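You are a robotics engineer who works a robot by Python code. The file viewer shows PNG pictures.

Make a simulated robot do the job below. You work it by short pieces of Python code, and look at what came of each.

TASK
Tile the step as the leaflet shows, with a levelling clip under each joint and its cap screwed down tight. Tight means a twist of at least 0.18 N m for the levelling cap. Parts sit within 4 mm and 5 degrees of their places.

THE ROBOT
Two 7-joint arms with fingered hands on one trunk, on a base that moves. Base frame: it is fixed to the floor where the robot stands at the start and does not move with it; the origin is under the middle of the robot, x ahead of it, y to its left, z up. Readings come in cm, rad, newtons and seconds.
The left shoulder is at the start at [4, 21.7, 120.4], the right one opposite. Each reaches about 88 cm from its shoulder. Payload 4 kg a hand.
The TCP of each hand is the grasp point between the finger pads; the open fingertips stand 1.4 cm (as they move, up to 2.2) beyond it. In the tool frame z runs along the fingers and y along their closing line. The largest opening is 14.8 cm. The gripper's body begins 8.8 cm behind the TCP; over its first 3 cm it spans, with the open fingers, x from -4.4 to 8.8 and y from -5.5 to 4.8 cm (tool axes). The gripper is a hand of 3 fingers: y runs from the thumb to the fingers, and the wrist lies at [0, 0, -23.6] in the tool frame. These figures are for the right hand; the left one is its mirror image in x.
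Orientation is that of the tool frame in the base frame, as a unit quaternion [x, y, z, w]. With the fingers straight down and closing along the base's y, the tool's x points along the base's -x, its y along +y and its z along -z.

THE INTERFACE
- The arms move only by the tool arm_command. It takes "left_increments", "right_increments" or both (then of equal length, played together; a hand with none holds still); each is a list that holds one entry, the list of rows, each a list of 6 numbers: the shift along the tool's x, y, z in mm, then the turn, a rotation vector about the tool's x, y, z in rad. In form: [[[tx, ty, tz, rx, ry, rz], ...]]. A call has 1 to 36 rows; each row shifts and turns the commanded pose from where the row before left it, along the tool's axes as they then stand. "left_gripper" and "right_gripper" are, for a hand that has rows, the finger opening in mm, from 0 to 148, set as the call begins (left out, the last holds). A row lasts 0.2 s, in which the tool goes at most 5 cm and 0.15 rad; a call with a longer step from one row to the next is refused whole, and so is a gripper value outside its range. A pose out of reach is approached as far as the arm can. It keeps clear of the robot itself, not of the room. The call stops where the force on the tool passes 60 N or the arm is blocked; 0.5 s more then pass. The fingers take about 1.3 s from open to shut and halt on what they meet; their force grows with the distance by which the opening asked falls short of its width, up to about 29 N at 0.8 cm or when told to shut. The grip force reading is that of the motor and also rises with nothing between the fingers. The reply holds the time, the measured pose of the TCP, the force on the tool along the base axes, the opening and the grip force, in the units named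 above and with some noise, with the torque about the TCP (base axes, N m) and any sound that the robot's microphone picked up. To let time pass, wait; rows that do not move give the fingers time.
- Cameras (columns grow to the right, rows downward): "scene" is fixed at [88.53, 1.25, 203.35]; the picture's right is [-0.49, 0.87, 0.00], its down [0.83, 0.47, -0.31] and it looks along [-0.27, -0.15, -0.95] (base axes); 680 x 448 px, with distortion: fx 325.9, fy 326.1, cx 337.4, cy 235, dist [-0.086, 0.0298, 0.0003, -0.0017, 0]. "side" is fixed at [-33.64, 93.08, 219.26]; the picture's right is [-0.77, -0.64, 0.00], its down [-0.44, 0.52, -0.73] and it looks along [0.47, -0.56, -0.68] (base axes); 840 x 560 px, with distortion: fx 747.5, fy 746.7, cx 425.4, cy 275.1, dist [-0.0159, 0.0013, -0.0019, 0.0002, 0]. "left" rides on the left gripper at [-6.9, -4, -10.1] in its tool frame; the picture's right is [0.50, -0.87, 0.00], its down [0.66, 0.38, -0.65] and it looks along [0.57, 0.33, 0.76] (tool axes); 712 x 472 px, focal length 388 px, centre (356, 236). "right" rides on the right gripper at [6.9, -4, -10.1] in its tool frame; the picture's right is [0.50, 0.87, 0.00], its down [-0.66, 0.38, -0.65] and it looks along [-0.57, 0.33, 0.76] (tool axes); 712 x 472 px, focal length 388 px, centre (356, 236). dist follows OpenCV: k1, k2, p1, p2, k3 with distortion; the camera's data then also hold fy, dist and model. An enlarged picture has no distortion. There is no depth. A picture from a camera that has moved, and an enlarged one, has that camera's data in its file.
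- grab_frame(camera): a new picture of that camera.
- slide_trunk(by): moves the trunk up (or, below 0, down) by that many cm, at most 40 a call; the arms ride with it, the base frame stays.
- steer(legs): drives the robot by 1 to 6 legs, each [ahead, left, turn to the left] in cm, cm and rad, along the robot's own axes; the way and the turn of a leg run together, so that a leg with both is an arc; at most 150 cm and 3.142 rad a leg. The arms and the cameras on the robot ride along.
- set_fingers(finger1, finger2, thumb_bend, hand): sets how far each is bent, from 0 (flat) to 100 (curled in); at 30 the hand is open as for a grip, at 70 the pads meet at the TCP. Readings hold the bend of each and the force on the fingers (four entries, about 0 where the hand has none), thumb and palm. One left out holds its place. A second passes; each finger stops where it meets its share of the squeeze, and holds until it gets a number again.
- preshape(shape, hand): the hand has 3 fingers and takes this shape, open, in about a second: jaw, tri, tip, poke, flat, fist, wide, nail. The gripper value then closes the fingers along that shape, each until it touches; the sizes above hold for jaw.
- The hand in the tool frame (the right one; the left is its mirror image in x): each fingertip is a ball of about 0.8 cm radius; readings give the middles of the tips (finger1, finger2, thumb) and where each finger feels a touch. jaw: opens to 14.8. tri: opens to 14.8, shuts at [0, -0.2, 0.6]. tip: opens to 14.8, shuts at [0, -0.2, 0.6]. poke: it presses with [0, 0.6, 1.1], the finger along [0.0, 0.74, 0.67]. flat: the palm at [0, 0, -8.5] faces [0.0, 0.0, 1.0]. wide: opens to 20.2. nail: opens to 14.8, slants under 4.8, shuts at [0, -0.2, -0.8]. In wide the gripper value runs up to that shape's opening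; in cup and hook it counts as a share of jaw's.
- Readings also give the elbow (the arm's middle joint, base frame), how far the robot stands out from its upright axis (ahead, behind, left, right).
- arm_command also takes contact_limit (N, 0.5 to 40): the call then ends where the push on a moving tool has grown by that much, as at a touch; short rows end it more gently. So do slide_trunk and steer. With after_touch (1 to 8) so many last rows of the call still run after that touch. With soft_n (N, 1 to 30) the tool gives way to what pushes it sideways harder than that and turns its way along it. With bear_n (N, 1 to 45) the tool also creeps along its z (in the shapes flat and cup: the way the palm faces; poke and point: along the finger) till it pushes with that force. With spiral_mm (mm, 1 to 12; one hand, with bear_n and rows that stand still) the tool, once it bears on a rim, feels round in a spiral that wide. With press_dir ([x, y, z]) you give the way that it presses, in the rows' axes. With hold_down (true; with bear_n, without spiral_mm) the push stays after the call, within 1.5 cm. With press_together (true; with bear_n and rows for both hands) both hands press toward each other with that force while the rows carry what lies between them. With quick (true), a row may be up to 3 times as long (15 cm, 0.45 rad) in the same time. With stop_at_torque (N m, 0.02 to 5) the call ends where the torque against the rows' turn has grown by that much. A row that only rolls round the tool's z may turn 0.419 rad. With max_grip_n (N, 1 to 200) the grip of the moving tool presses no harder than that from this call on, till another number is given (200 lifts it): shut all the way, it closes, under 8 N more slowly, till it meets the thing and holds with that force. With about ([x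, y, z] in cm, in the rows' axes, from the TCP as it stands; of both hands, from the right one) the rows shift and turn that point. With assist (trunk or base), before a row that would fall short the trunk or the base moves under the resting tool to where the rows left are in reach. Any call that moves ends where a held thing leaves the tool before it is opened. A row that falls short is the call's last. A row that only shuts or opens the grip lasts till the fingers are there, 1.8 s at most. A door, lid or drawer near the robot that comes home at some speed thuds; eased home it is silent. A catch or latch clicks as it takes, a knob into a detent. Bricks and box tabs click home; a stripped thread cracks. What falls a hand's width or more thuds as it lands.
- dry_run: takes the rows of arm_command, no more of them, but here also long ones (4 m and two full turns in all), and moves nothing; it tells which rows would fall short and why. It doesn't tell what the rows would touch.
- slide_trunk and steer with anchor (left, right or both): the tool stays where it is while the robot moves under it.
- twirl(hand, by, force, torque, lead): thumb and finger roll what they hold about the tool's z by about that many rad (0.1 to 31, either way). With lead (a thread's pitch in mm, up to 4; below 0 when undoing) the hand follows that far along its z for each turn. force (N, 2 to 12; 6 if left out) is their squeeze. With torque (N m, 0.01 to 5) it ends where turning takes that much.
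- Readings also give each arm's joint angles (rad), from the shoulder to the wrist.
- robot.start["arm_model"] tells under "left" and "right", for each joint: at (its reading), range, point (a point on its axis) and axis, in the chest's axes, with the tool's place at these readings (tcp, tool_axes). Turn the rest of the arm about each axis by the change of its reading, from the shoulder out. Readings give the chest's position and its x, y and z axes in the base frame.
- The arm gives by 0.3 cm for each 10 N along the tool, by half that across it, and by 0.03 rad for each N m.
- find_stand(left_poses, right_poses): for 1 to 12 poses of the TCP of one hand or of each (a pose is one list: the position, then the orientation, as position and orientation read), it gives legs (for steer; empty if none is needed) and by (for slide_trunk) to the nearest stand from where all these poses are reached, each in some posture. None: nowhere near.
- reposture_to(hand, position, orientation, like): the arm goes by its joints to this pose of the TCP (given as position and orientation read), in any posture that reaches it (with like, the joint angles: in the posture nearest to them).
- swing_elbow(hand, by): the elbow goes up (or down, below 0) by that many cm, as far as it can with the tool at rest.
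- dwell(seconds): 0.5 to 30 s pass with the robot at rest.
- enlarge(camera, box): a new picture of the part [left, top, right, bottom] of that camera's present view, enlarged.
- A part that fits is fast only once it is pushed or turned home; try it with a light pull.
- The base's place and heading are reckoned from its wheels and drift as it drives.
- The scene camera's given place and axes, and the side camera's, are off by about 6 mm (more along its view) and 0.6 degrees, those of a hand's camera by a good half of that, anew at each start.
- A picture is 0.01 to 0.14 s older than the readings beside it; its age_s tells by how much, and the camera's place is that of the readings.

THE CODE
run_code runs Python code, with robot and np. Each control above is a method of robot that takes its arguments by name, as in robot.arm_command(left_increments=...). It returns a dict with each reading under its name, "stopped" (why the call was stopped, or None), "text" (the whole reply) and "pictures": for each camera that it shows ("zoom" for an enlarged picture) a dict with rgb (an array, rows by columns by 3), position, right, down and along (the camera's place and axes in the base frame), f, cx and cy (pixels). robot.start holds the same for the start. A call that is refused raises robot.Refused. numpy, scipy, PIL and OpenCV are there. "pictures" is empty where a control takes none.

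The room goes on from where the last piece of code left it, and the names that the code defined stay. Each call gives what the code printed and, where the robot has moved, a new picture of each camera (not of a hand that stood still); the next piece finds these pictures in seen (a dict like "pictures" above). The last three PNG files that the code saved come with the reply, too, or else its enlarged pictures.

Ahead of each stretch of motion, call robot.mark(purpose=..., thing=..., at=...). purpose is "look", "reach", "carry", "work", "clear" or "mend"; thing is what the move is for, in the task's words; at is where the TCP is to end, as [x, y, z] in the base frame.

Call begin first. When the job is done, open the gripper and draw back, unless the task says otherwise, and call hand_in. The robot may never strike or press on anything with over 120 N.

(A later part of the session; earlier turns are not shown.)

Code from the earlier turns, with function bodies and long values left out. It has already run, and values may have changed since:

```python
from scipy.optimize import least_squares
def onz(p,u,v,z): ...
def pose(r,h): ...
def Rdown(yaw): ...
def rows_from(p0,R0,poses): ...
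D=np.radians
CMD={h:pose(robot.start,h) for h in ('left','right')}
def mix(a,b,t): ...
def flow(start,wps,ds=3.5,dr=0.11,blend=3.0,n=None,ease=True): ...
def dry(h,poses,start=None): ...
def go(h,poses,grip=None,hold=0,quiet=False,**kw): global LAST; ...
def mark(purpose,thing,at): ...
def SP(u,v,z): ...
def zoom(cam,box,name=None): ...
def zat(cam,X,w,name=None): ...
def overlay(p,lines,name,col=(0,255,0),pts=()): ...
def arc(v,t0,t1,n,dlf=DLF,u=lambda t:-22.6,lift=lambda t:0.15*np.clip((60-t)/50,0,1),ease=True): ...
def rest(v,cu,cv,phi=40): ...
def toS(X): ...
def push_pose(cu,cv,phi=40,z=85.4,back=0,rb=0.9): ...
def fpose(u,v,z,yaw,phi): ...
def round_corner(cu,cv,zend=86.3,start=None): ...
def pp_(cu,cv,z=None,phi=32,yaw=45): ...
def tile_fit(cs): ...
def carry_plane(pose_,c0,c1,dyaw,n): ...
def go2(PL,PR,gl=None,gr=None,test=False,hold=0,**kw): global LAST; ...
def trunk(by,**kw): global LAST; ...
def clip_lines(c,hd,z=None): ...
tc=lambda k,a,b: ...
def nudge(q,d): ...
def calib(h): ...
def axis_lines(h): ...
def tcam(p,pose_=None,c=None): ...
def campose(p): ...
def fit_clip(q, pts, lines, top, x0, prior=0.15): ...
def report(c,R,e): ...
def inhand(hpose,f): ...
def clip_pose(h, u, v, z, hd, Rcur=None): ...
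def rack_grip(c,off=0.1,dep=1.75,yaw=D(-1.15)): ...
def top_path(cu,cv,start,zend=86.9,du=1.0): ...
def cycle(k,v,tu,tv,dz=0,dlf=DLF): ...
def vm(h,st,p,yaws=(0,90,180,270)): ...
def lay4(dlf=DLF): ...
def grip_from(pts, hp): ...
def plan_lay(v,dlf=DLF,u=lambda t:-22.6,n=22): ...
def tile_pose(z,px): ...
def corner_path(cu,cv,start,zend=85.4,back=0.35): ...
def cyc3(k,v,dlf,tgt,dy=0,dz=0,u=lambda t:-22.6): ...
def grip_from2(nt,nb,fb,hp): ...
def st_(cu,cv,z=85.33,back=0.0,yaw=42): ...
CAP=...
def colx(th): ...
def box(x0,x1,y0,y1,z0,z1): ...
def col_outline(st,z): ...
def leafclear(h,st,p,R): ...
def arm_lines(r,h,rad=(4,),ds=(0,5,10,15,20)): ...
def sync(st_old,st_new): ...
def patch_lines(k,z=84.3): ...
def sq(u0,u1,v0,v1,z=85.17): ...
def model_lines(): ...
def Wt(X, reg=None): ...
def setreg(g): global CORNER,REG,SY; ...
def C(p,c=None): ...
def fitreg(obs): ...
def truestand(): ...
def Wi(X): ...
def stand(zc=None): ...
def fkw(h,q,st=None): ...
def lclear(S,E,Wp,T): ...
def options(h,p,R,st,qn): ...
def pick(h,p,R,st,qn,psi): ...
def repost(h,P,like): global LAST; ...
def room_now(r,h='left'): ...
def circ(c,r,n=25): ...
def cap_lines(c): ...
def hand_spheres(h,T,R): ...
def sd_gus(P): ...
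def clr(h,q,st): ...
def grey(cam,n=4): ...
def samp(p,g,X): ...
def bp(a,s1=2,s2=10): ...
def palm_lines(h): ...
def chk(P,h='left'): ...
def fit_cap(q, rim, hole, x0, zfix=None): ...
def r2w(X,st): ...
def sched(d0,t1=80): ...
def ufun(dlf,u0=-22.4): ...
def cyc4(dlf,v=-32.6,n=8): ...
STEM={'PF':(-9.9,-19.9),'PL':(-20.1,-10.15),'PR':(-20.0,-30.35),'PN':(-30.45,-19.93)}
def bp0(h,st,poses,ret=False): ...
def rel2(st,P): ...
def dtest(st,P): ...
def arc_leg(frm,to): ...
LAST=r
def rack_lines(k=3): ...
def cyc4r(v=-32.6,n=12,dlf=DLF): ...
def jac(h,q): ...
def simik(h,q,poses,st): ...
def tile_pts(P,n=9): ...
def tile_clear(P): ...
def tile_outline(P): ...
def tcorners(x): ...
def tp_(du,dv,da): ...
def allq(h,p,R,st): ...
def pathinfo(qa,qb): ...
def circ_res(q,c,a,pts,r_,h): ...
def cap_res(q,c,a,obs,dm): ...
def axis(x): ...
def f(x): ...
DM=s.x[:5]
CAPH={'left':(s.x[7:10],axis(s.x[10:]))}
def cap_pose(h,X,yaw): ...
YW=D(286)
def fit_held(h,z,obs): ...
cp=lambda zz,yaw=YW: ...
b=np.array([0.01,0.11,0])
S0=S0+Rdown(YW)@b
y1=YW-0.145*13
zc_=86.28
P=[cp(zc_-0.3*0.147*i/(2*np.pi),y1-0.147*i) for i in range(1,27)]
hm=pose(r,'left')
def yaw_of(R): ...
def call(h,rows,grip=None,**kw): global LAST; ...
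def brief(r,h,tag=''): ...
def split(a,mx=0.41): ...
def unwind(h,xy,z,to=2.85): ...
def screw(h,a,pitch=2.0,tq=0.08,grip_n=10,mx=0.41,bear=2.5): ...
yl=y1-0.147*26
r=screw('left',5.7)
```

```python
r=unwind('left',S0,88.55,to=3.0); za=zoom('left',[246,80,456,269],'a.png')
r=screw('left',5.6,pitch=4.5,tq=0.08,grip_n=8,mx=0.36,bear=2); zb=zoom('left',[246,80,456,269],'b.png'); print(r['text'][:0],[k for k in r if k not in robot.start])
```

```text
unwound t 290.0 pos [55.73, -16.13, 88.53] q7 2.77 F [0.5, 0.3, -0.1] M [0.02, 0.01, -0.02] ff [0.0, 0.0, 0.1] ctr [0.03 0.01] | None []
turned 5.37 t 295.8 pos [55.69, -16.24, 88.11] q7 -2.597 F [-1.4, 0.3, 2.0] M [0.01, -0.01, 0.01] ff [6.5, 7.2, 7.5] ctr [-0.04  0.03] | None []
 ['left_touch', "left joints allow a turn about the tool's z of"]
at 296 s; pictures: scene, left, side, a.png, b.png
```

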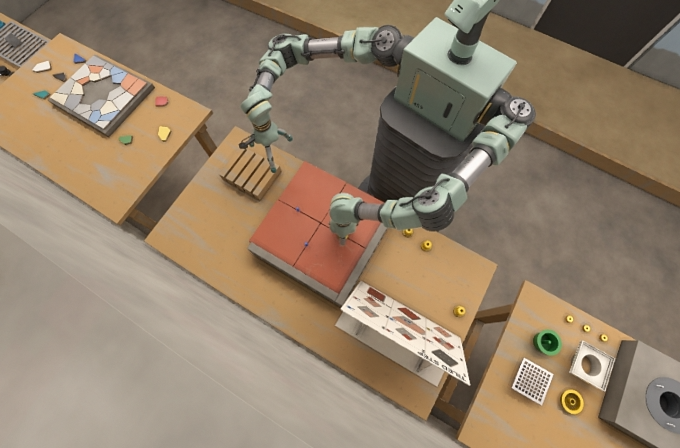

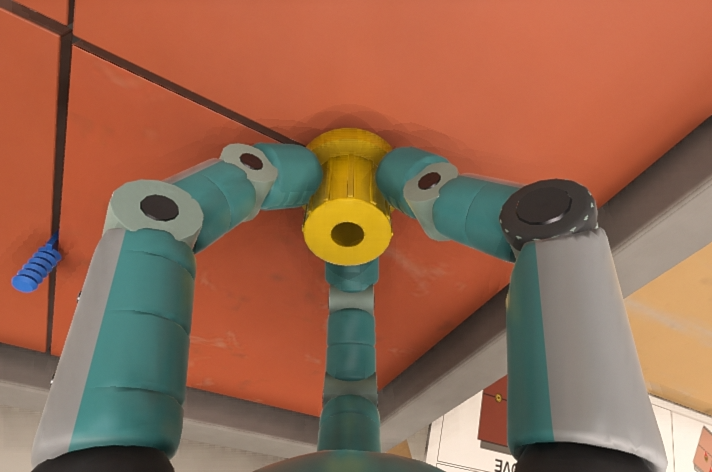

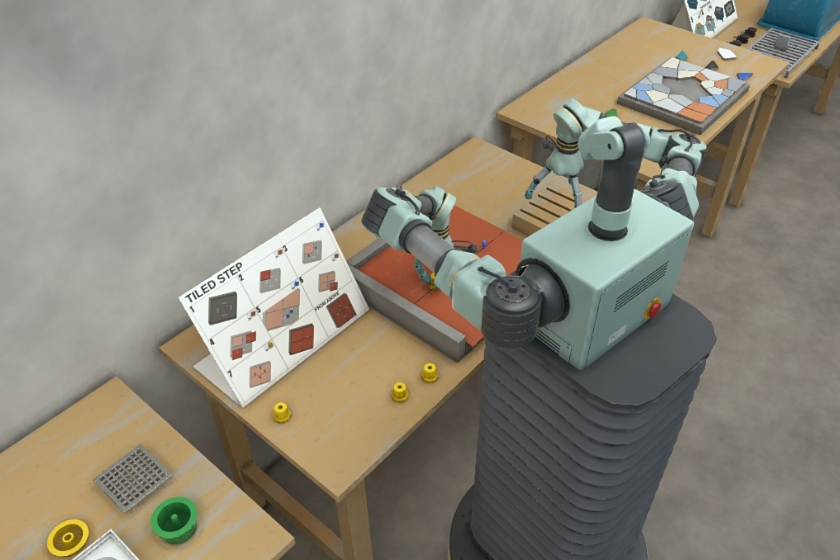

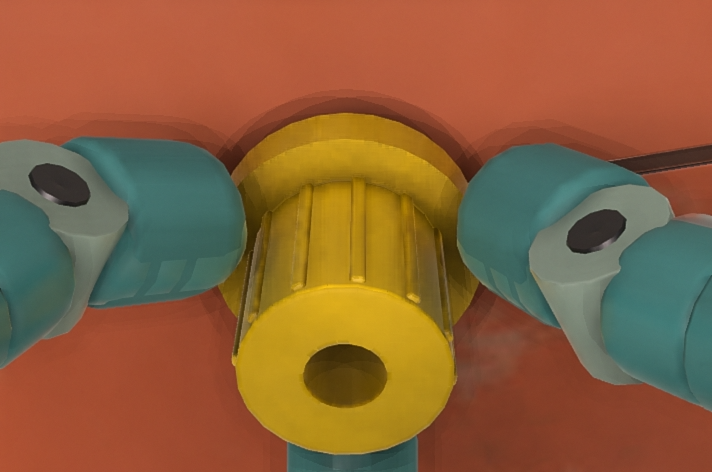

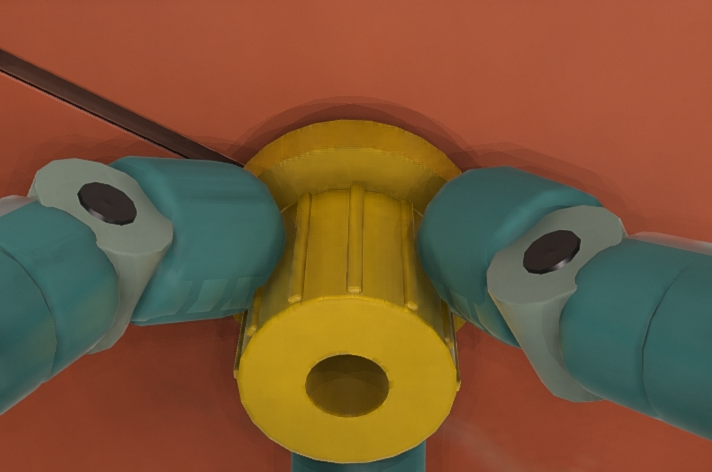

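```python
def cap_lines(c,zb=None):
    c=np.array(c,float)
    if zb is not None: c[2]=zb
    Rf,hf,Rb,H,Rh=DM; return [circ(c,Rf),circ(c+[0,0,hf],Rf),circ(c+[0,0,H],Rb)]
zd=zat('side',S0+[0,0,87],60,'a.png'); zs=zat('scene',S0+[0,0,87],60,'b.png')
obs=dict(A=[(355,120),(300,131),(410,129)],B=[(355,147),(310,154),(410,157)],D=[(348,296),(239,380),(345,462),(456,378)],E=[(348,355),(305,386),(346,416),(389,384)])
c,a=fit_held('left',zb,obs); print(LAST['left_position'][2]-c[2])
```

```text
cap [ 0.086 -0.199  2.447] [-0.03   0.038 -0.999] 0.025471436256366664
85.66270490737129
at 296 s; pictures: a.png, b.png
```

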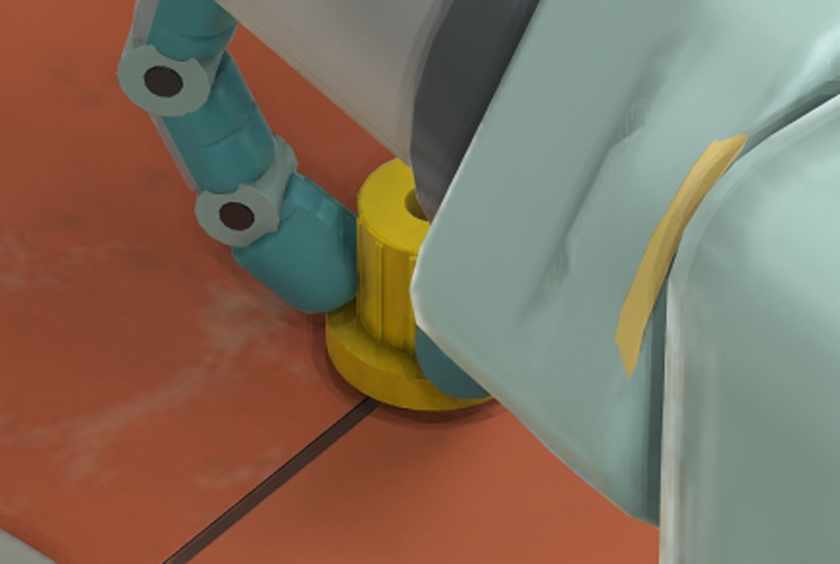

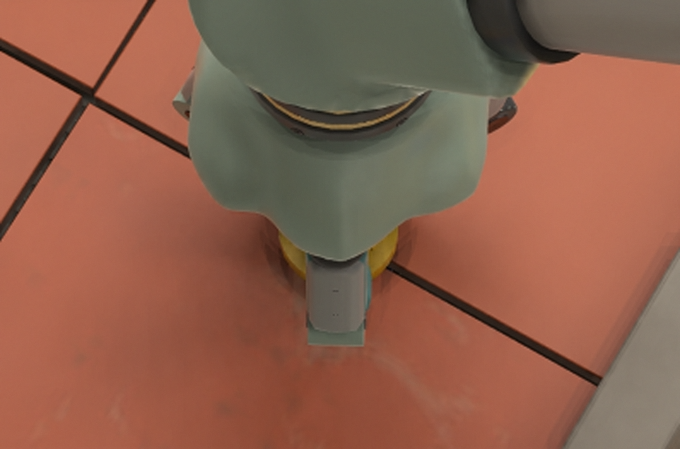

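```python
def unwind(h,xy,z,to=3.05,op=32):
    p,R=CMD[h]; tgt=(np.r_[xy[:2],z],Rdown(yaw_of(R))); rows=rows_from(p,R,[tgt])
    a=to-LAST[h+'_joint angles'][6]
    rows+=[[0,0,0,0,0,-x] for x in split(a)]
    r=call(h,rows,grip=op); CMD[h]=(tgt[0],Rdown(yaw_of(R)+a)); brief(r,h,'unwound'); return r
r=unwind('left',S0,88.35)
r=screw('left',5.8,pitch=3,tq=0.08,grip_n=8,mx=0.39,bear=2); zb=zoom('left',[246,80,456,269],'b.png'); zd=zat('side',S0+[0,0,87],60,'a.png')
```

```text
unwound t 299.7 pos [55.64, -16.31, 88.28] q7 2.854 F [-0.6, -1.1, 0.3] M [0.02, 0.0, 0.02] ff [0.1, 0.0, 0.0] ctr [-0.02 -0.02] | None []
turned 5.60 t 305.4 pos [55.77, -16.19, 87.67] q7 -2.744 F [-0.6, 0.5, 0.9] M [0.02, 0.0, 0.03] ff [4.8, 5.9, 5.9] ctr [-0.01  0.04] | None []
at 305 s; pictures: scene, left, side, b.png, a.png
```

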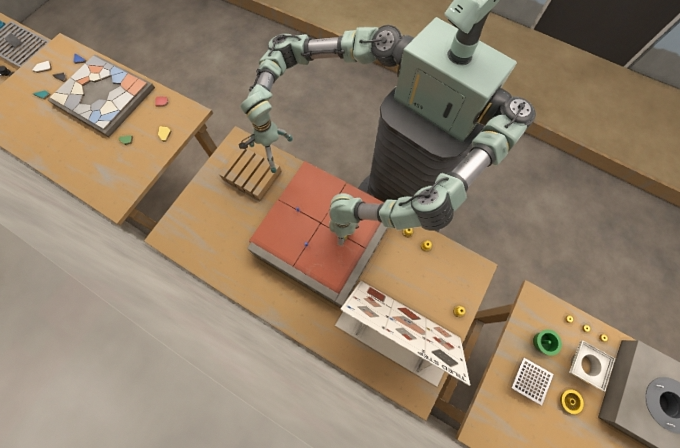

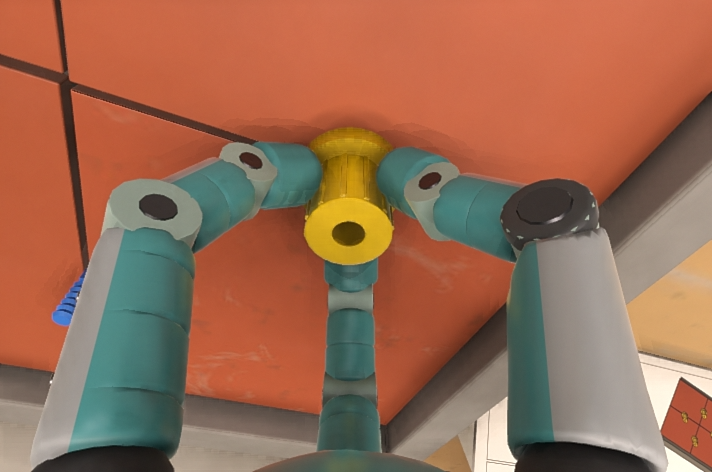

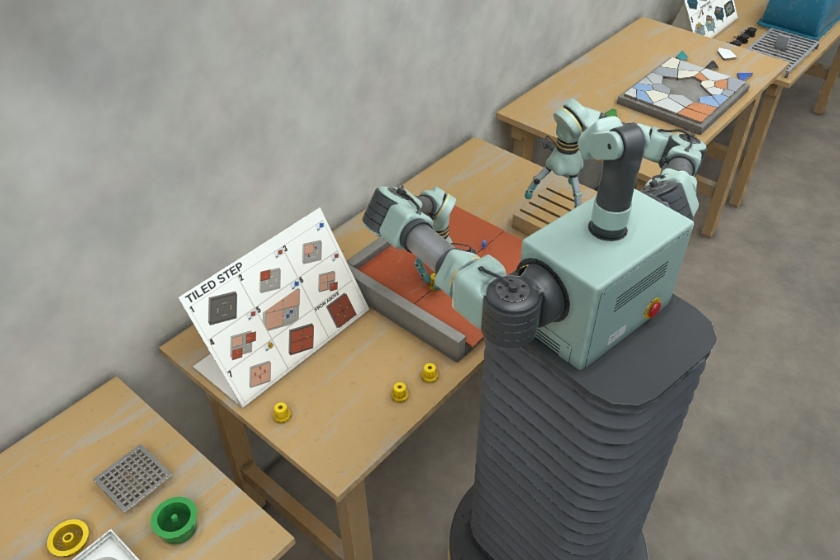

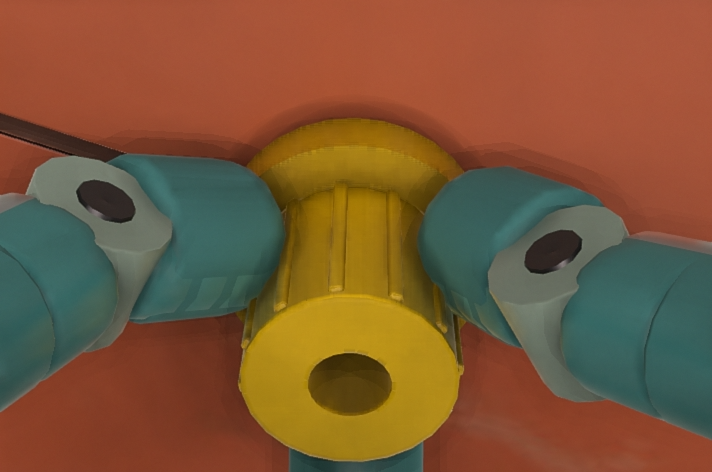

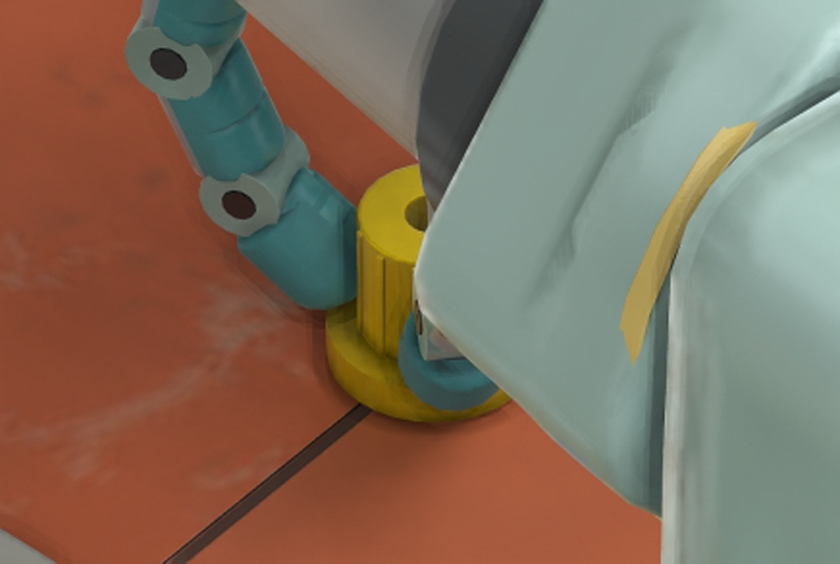

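```python
r=unwind('left',S0,88.0)
r=screw('left',5.6,pitch=3,tq=0.08,grip_n=12,mx=0.22,bear=2); zb=zoom('left',[246,80,456,269],'b.png'); zd=zat('side',S0+[0,0,87],60,'a.png'); print(r['text'])
```

```text
unwound t 309.4 pos [55.6, -16.06, 88.09] q7 2.878 F [-0.6, -0.8, -0.3] M [0.0, -0.04, -0.01] ff [0.1, 0.1, 0.1] ctr [0.   0.03] | None []
turned 2.46 t 314.4 pos [55.54, -16.09, 87.9] q7 0.421 F [-2.2, 0.0, 0.5] M [-0.04, 0.01, 0.04] ff [12.2, 9.4, 10.9] ctr [ 0.01 -0.07] | stopped in row 16 (left hand): the torque grew by the amount asked; the commanded pose is now the measured one []
t: 314.4
left_position: [55.54, -16.09, 87.9]
left_orientation: [-0.453, 0.892, 0.004, -0.001]
left_wrist_force: [-2.2, 0.0, 0.5]
left_moment: [-0.04, 0.01, 0.04]
left_finger_gap: 2.35
left_grip_force: 12.2
left_shape: jaw
left_bend: [65.0, 65.0, 63.0]
left_finger forces: [12.2, 9.4, 0.1, 0.0, 10.9, 0.0]
left_fingertips: [[-1.59, 0.88, 0.67], [1.6, 0.9, 0.65], [-0.03, -1.93, 0.52]]
left_touch: [[-1.21, 0.58, 0.62], [1.19, 0.64, 0.66], [-0.05, -1.41, 0.53]]
left_joint angles: [1.484, 0.047, -1.998, 1.312, -1.923, 1.34, 0.421]
left_elbow: [48.95, 8.38, 123.23]
right_position: [43.96, -53.79, 98.97]
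right_orientation: [0.904, -0.427, 0.003, -0.006]
right_wrist_force: [-0.1, -0.9, 0.5]
right_moment: [-0.01, 0.02, 0.03]
right_finger_gap: 14.62
right_grip_force: 0.1
right_shape: jaw
right_bend: [30.0, 30.0, 31.0]
right_finger forces: [0.0, 0.0, 0.0, 0.1, 0.0, 0.0]
right_fingertips: [[7.1, 4.15, 0.68], [-7.1, 4.12, 0.63], [-0.04, -8.17, 0.52]]
right_joint angles: [0.941, 1.129, -0.878, 1.791, -2.531, 2.128, -1.019]
right_elbow: [17.19, -61.91, 118.81]
left joints allow a turn about the tool's z of: [3.491, -2.967]
trunk travel left (down, up): [-44.8, 5.8]
robot x, y, heading: [5.99, -6.04, -0.151]
stands out: [60.0, 27.6, 28.3, 61.4]
chest position: [6.17, -6.16, 127.84]
chest axes: [[0.9884, -0.1516, -0.0019], [0.1516, 0.9884, 0.001], [0.0017, -0.0013, 1.0]]
stopped in row 16 (left hand): the torque grew by the amount asked; the commanded pose is now the measured one
at 314 s; pictures: scene, left, side, b.png, a.png
```

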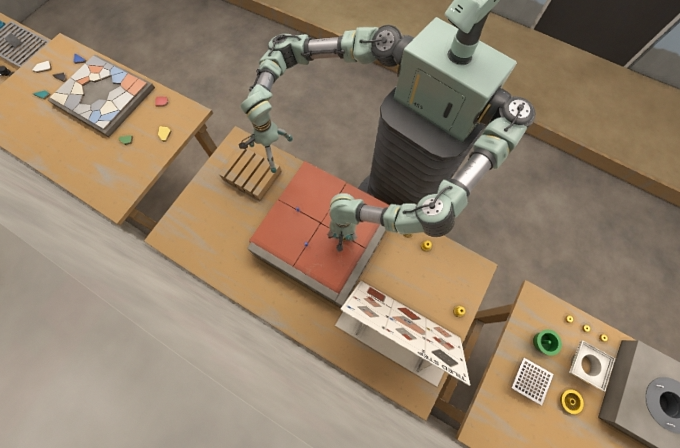

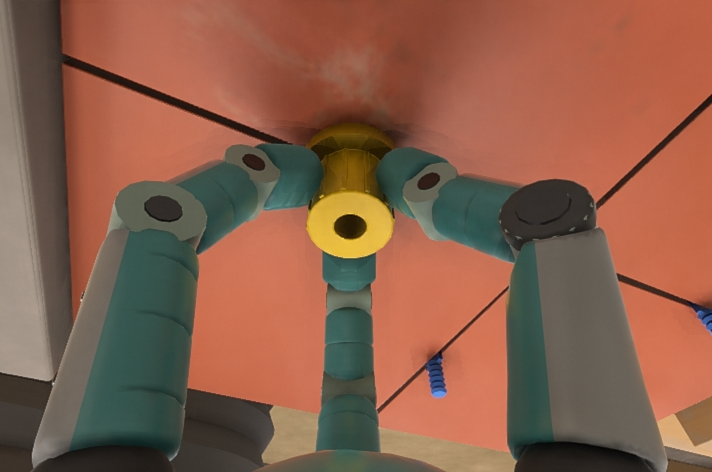

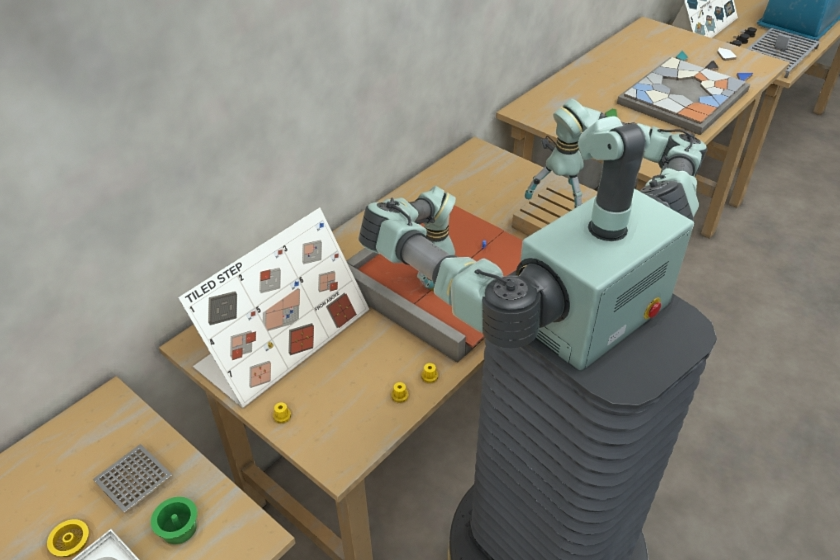

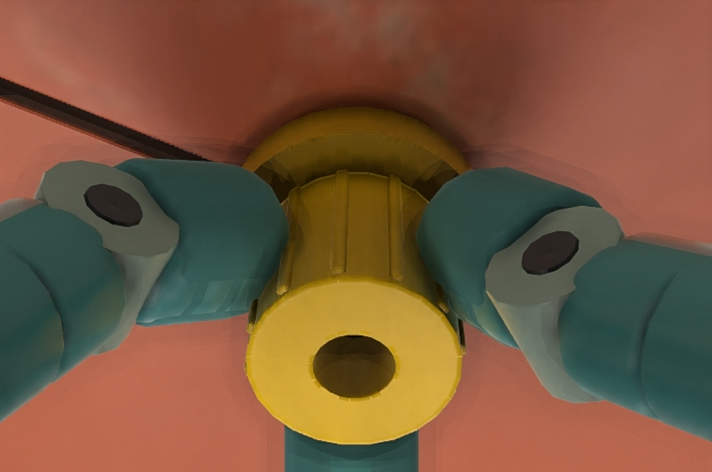

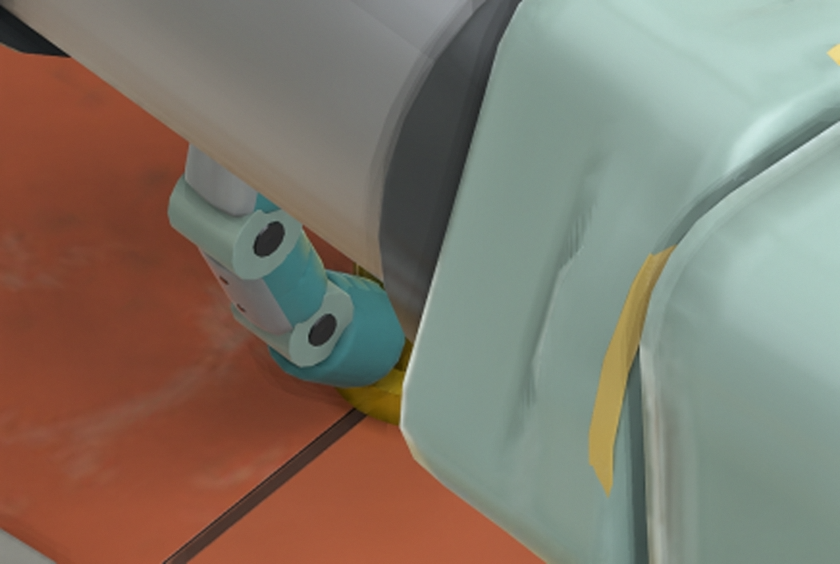

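```python
tot=0
for i in range(8):
    q70=LAST['left_joint angles'][6]
    r=call('left',[[0,0,0.02,0,0,0.05]]*3+[[0]*6],grip=0,max_grip_n=16,stop_at_torque=0.2); tot+=0.15
    brief(r,'left','%.2f'%tot)
    if r['stopped'] or r['left_moment'][2]>0.2: break
zb=zoom('left',[246,80,456,269],'b.png')
```

```text
0.15 t 315.5 pos [55.72, -16.11, 87.96] q7 0.291 F [-1.7, 1.5, 0.9] M [-0.04, 0.03, 0.25] ff [14.4, 14.5, 15.7] ctr [-0.07 -0.09] | None []
at 316 s; pictures: scene, left, side, b.png
```

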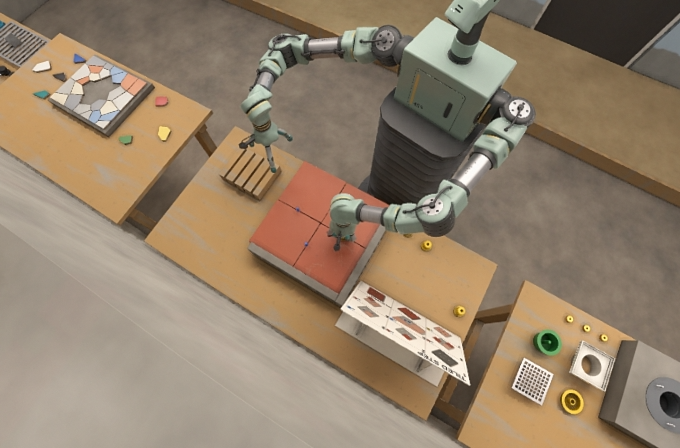

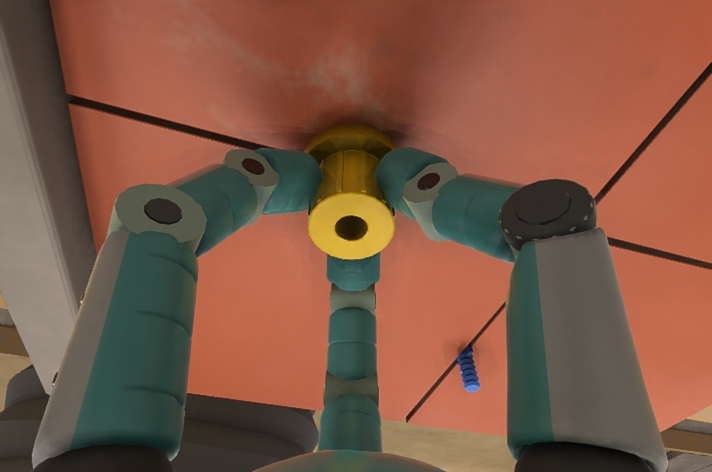

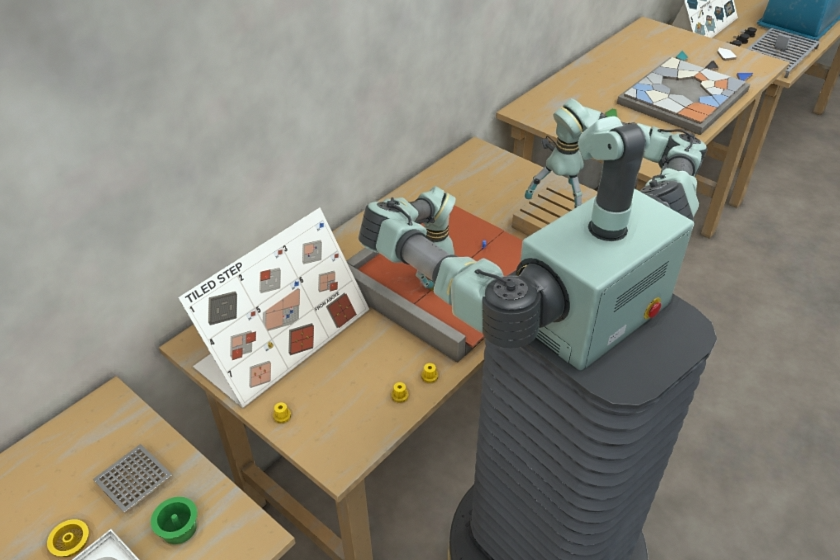

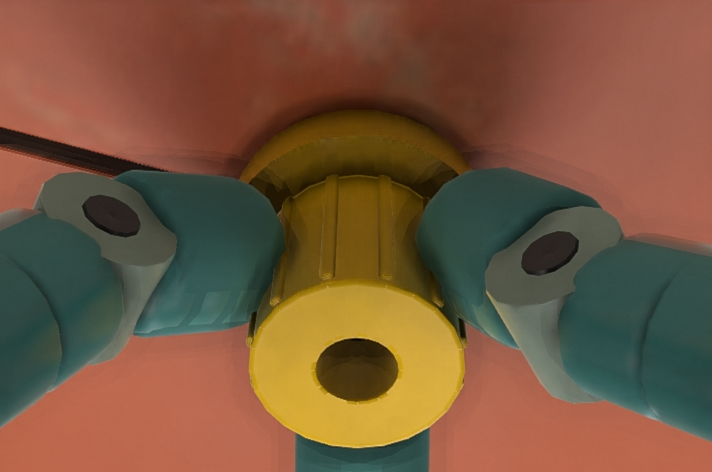

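```python
r=robot.dwell(seconds=0.5); LAST=r; print('torque',r['left_moment']); TORQ={'PL':(0.25,r['left_moment'][2])}
CMD['left']=pose(r,'left'); p,R=CMD['left']; y0=yaw_of(R); print(np.degrees(y0))
cC=Wt(CAP['C']); 
zs=zat('scene',cC+[0,0,2],50); overlay(zs,cap_lines(cC),'a.png')
hv=(cC+[0,0,8.0],Rdown(y0+D(70)))
P0=[(p,Rdown(y0+0.04)),(p+[0,0,1.3],Rdown(y0+0.06)),(p+[0,0.3,3.8],Rdown(y0+0.1))]
P1=flow(P0[-1],[(p+[0,6,7.0],Rdown(y0+0.25),3),(cC+[0,-4,12],Rdown(y0+D(66)),3),hv],ds=4.3,dr=0.13); print(len(P1),dry('left',P0+P1),chk(P1).min(0))
mark('clear','levelling cap',P0[-1][0]); r=go('left',P0,grip=40,quiet=True); print(r['stopped'],r['left_wrist_force'])
mark('reach','levelling cap',cC+[0,0,2.8]); r=go('left',P1)
zc=zat('left',cC+[0,0,2],220); overlay(zc,cap_lines(cC),'b.png'); zs=zat('scene',SP(-20,-18,85),110,'c.png')
```

```text
torque [0.02, 0.0, 0.2]
136.3070225186842
14 every row is in reach [ 3.4 33.2]
None [-0.3, 0.6, -0.4]
left t 321.3 stop: None 
 pos [58.86 35.21 87.83] err [ 0.527 -0.016 -0.17 ] rot err deg [-0.037  0.158 -0.318] 
 F [-0.6, -0.7, 1.0] M [0.0, -0.01, 0.03] gap 4.14 grip 0.0 ff [0.0, 0.1, 0.0, 0.1, 0.0, 0.0] 
 tips [[-2.35, 1.37, 0.52], [2.5, 1.42, 0.62], [-0.02, -2.64, 0.43]] q [1.489, 1.126, -2.026, 1.449, -1.876, 1.222, 0.59] elbow [35.91, 43.33, 125.57] chest [6.36, -5.95, 128.21]
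  left joints allow a turn about the tool's z of : [3.491, -2.443]
at 321 s; pictures: scene, left, side, a.png, b.png, c.png
```

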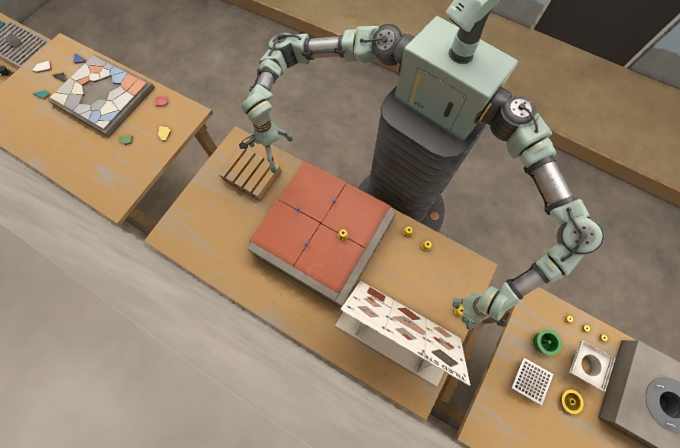

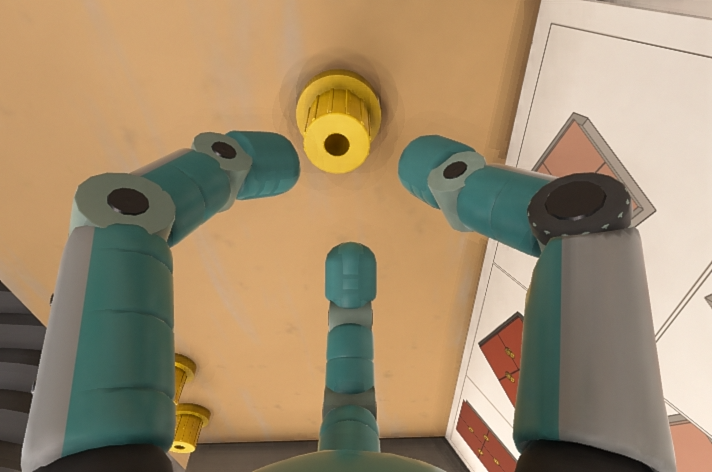

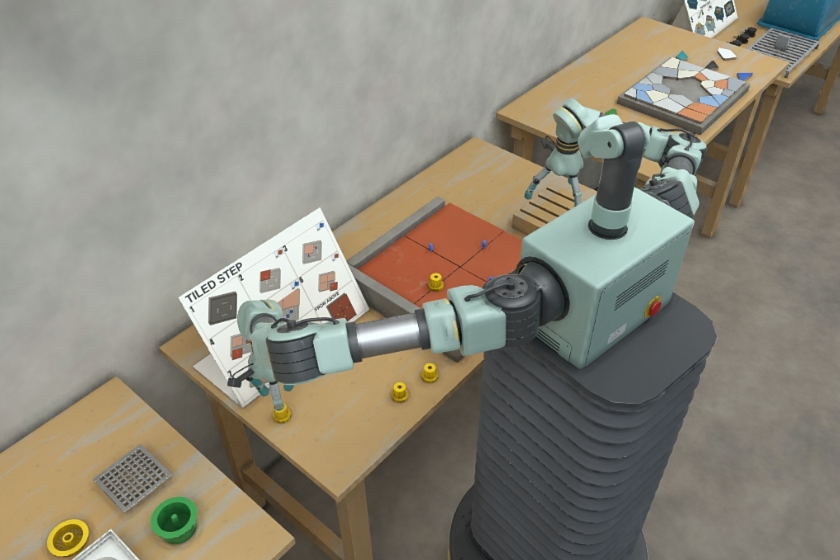

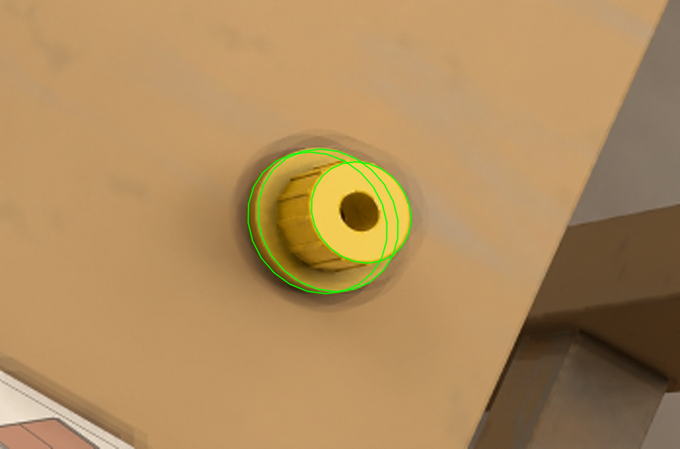

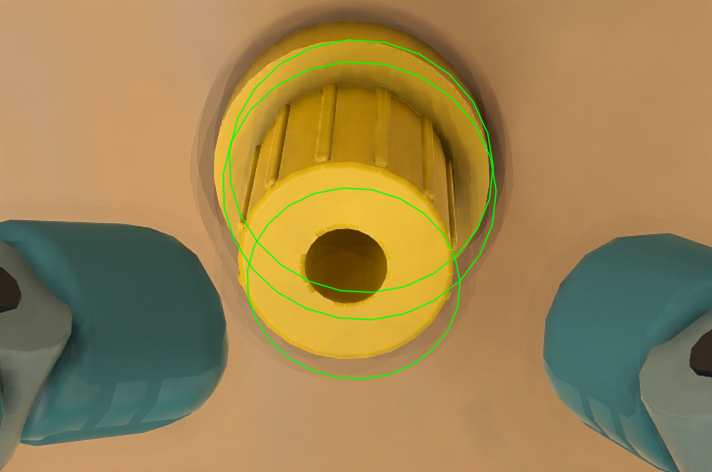

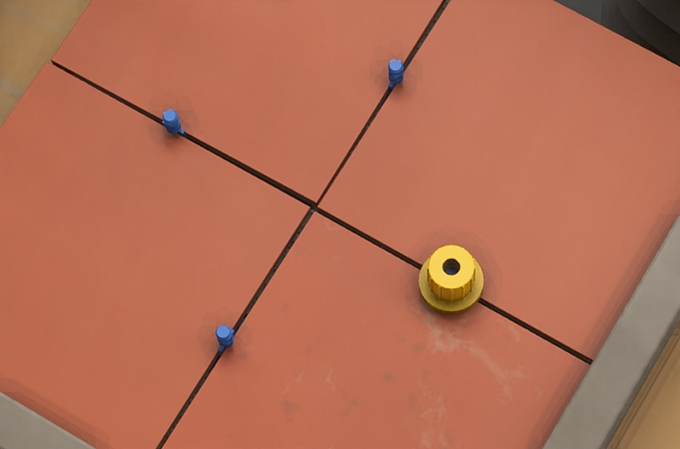

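```python
CMD['left']=pose(LAST,'left'); hp=CMD['left']; q=tcam(zc,hp); X=onz(q,346,265,83.4); print(X,X-hp[0])
Rv=Rdown(yaw_of(hp[1])); g=np.r_[X[:2],82.75]+Rv@np.array([0.01,0.11,0])
mark('reach','levelling cap',g)
r=go('left',[(np.r_[(hp[0]+(g-hp[0])*.7)[:2],86.9],Rv),(g+[0,0,2.2],Rv),(g+[0,0,0.7],Rv),(g,Rv)],quiet=True); print(r['stopped'],r['left_wrist_force'])
za=zoom('left',[246,110,456,269],'a.png')
r=go('left',[],grip=0,hold=2,max_grip_n=10,quiet=True); brief(r,'left','grip')
zb=zoom('left',[246,110,456,269],'b.png')
```

```text
[58.401 35.552 83.4  ] [-0.459  0.342 -4.43 ]
None [0.0, -0.5, -0.1]
grip t 324.1 pos [58.25, 35.52, 82.98] q7 0.606 F [0.0, -0.1, -0.7] M [-0.03, -0.02, 0.02] ff [7.7, 7.5, 8.3] ctr [ 0.06 -0.03] | None []
at 324 s; pictures: scene, left, side, a.png, b.png
```

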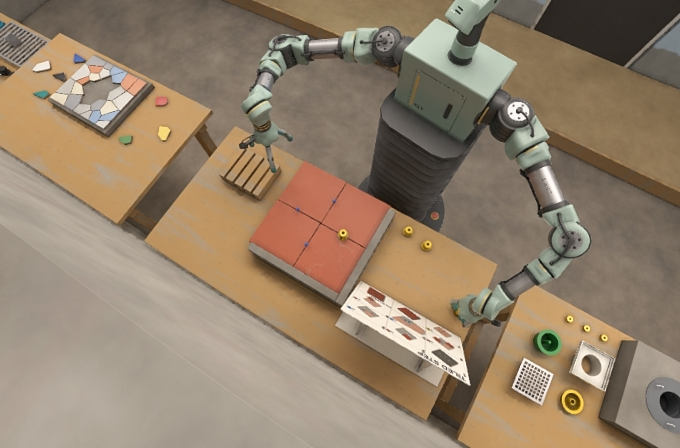

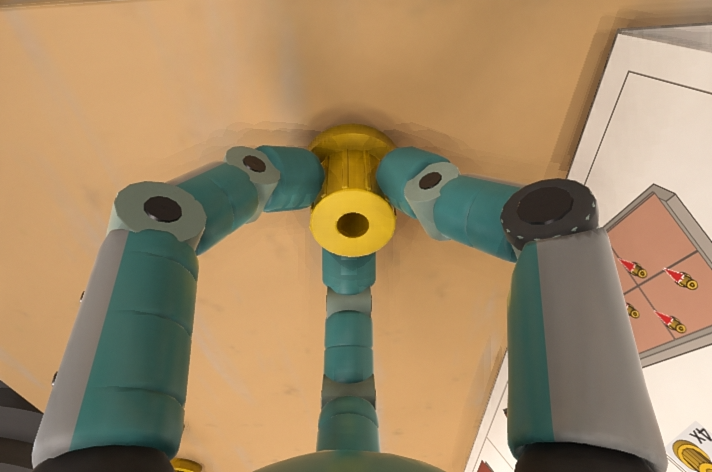

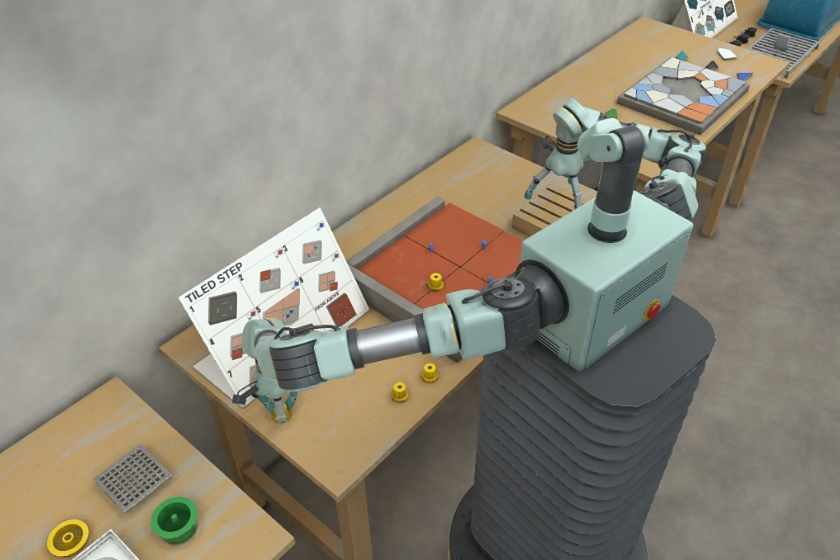

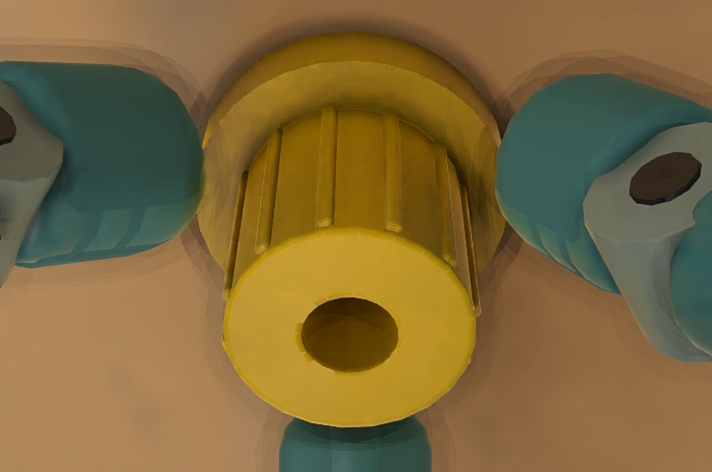

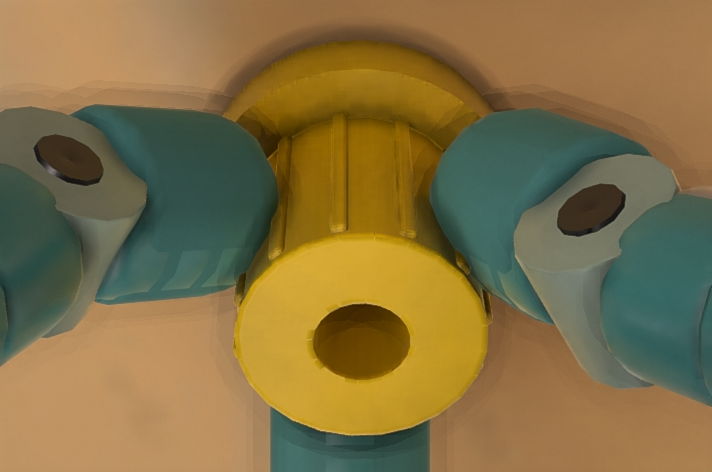

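```python
obs=dict(A=[(360,42),(305,52),(415,52)],B=[(360,71),(305,79),(415,81)],D=[(362,235),(235,338),(357,435),(488,337)],E=[(362,304),(314,342),(360,379),(410,341)])
fit_held('left',zb,obs)
STEM['PN']=(-30.15,-19.85)
YW=D(268); p,R=CMD['left']; hv=(SP(*STEM['PN'],95.4),Rdown(YW))
P=flow(CMD['left'],[(p+[-0.3,-0.5,5],R,1.5),(p+[-4,-12,12.5],Rdown(yaw_of(R)+D(12)),6),hv],ds=4.4,dr=0.12); print(len(P),dry('left',P+[(hv[0]-[0,0,7.6],hv[1])]),chk(P).min(0))
mark('carry','levelling cap',hv[0]-[0,0,6.2]); r=go('left',P,hold=1)
zcap=zoom('left',[246,110,456,269],'a.png'); zst=zoom('left',[286,50,416,136],'b.png')
```

```text
cap [ 0.15  -0.101  2.9  ] [-0.024 -0.035 -0.999] 0.01392287571379569
18 every row is in reach [ 4.2 34.5]
left t 328.9 stop: None 
 pos [ 45.14 -26.01  95.6 ] err [-0.268  0.07   0.2  ] rot err deg [ 0.113 -0.117 -0.406] 
 F [-0.5, 0.0, -0.1] M [0.0, 0.01, 0.0] gap 2.6 grip 9.9 ff [7.6, 7.7, 0.0, 0.1, 10.0, 0.0] 
 tips [[-1.53, 0.83, 0.49], [1.58, 0.89, 0.48], [-0.04, -2.06, 0.46]] q [1.435, -0.131, -1.667, 1.463, -2.257, 1.785, 2.733] elbow [46.98, 1.94, 122.18] chest [6.11, -6.06, 127.22]
  left_touch : [[-1.13, 0.4, 0.51], [1.2, 0.48, 0.54], [0.06, -1.51, 0.57]]
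  left joints allow a turn about the tool's z of : [5.934, -0.524]
at 329 s; pictures: scene, left, side, a.png, b.png
```

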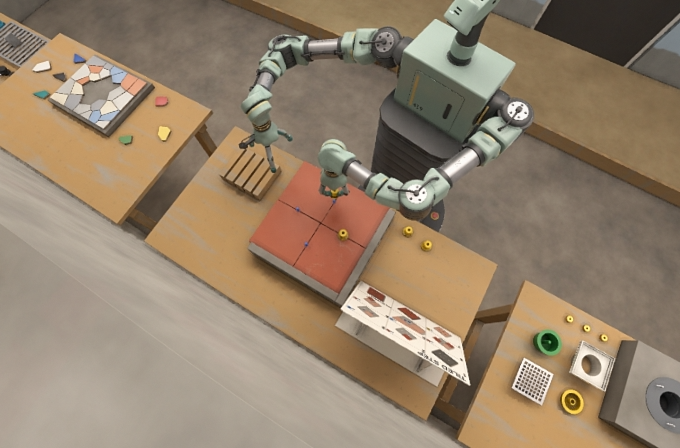

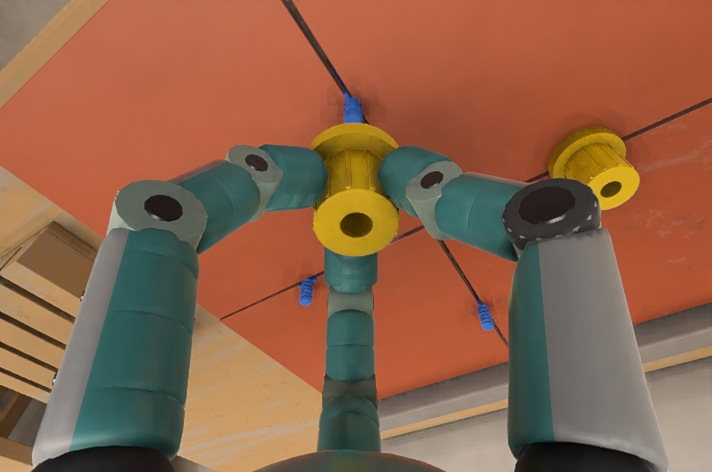

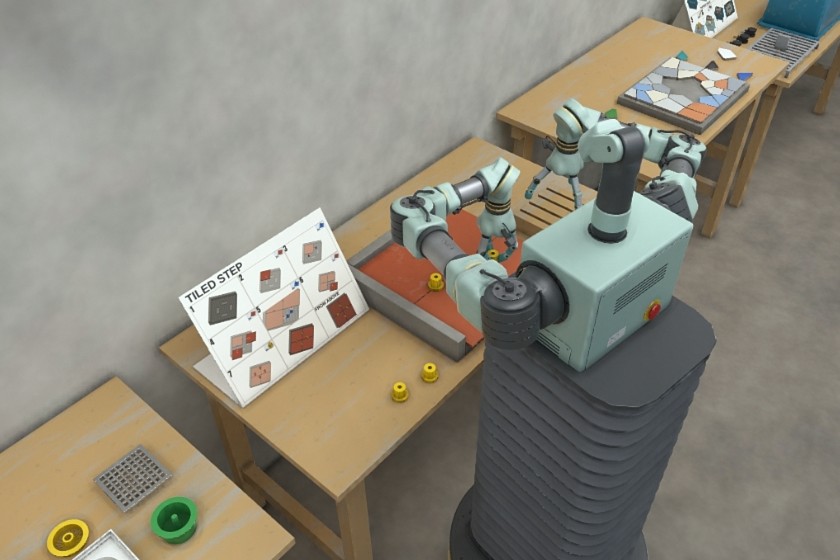

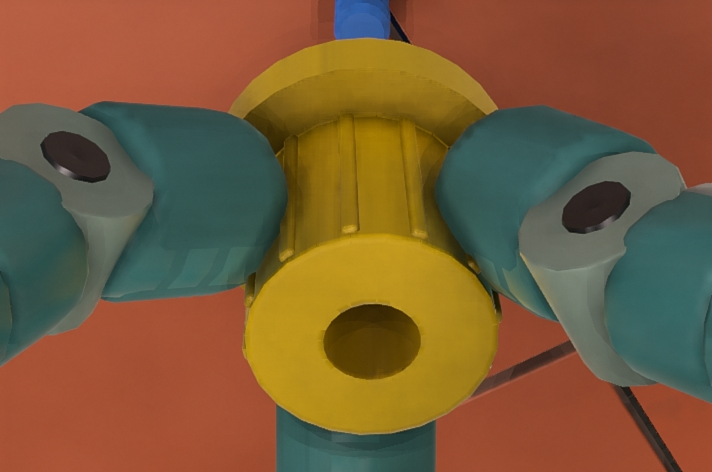

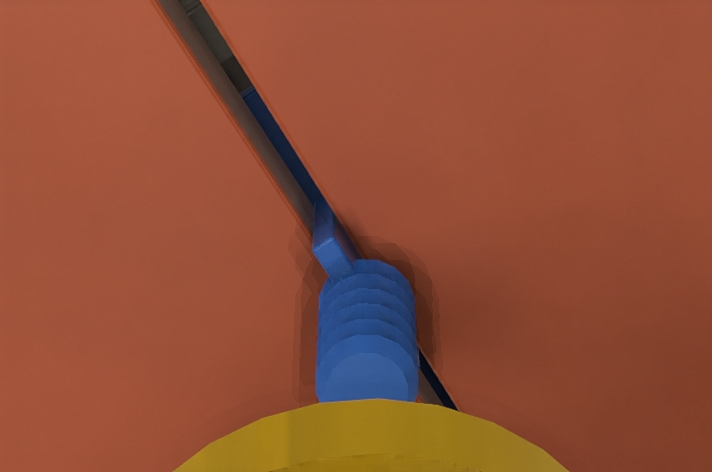

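```python
hp=CMD['left']; q=tcam(zst,hp); dzb=LAST['left_position'][2]-hp[0][2]
top=onz(q,366,393.5,87.3-dzb*0.5); print('stem',top,toS(top),'web',toS(onz(q,322,243,85.53-dzb*.5)))
obs=dict(A=[(368,39),(313,49),(423,49)],B=[(368,69),(313,77),(423,79)],D=[(372,235),(245,338),(367,434),(498,336)],E=[(372,304),(324,342),(370,379),(420,341)])
c,a=fit_held('left',zcap,obs)
qc=tcam(zcap); s=least_squares(lambda x:cap_res(qc,x,np.array([0,0,-1.]),obs,DM),[0,0,2.8]); print('upright fit',s.x,np.abs(s.fun).max())
c=(c+s.x)/2; print('cap',toS(hp[0]+hp[1]@c))
R=hp[1]; T0=np.r_[top[:2],0]-np.r_[(R@c)[:2],0]; off=c[2]-dzb
mark('carry','levelling cap',T0+[0,0,86.4+off])
r=go('left',[(T0+[0,0,z_+off],R) for z_ in (91.6,89.6,88.3,87.8)],quiet=True)
r=go('left',[(T0+[0,0,z_+off],R) for z_ in (87.45,87.1,86.75,86.5,86.35)],contact_limit=3,quiet=True); brief(r,'left'); print('cap bottom',r['left_position'][2]-c[2])
za=zoom('left',[246,80,456,269],'a.png')
```

```text
stem [ 45.857 -26.156  87.2  ] [-29.7   -19.922  87.2  ] web [-30.528 -19.919  85.43 ]
cap [ 0.149 -0.205  2.885] [-0.012 -0.034 -0.999] 0.013815910775799356
upright fit [ 0.188 -0.269  2.986] 0.060494033363544863
cap [-29.976 -19.617  92.465]
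 t 332.1 pos [45.37, -26.43, 89.47] q7 2.721 F [-0.8, 1.7, 0.9] M [0.01, -0.04, 0.0] ff [6.6, 7.1, 11.0] ctr [ 0.04 -0.17] | stopped in row 5 (left hand): the force on the tool changed by as much as was asked; the commanded pose now lies on the row's line, as far along as the tool got []
cap bottom 86.53452055118878
at 332 s; pictures: scene, left, side, a.png
```

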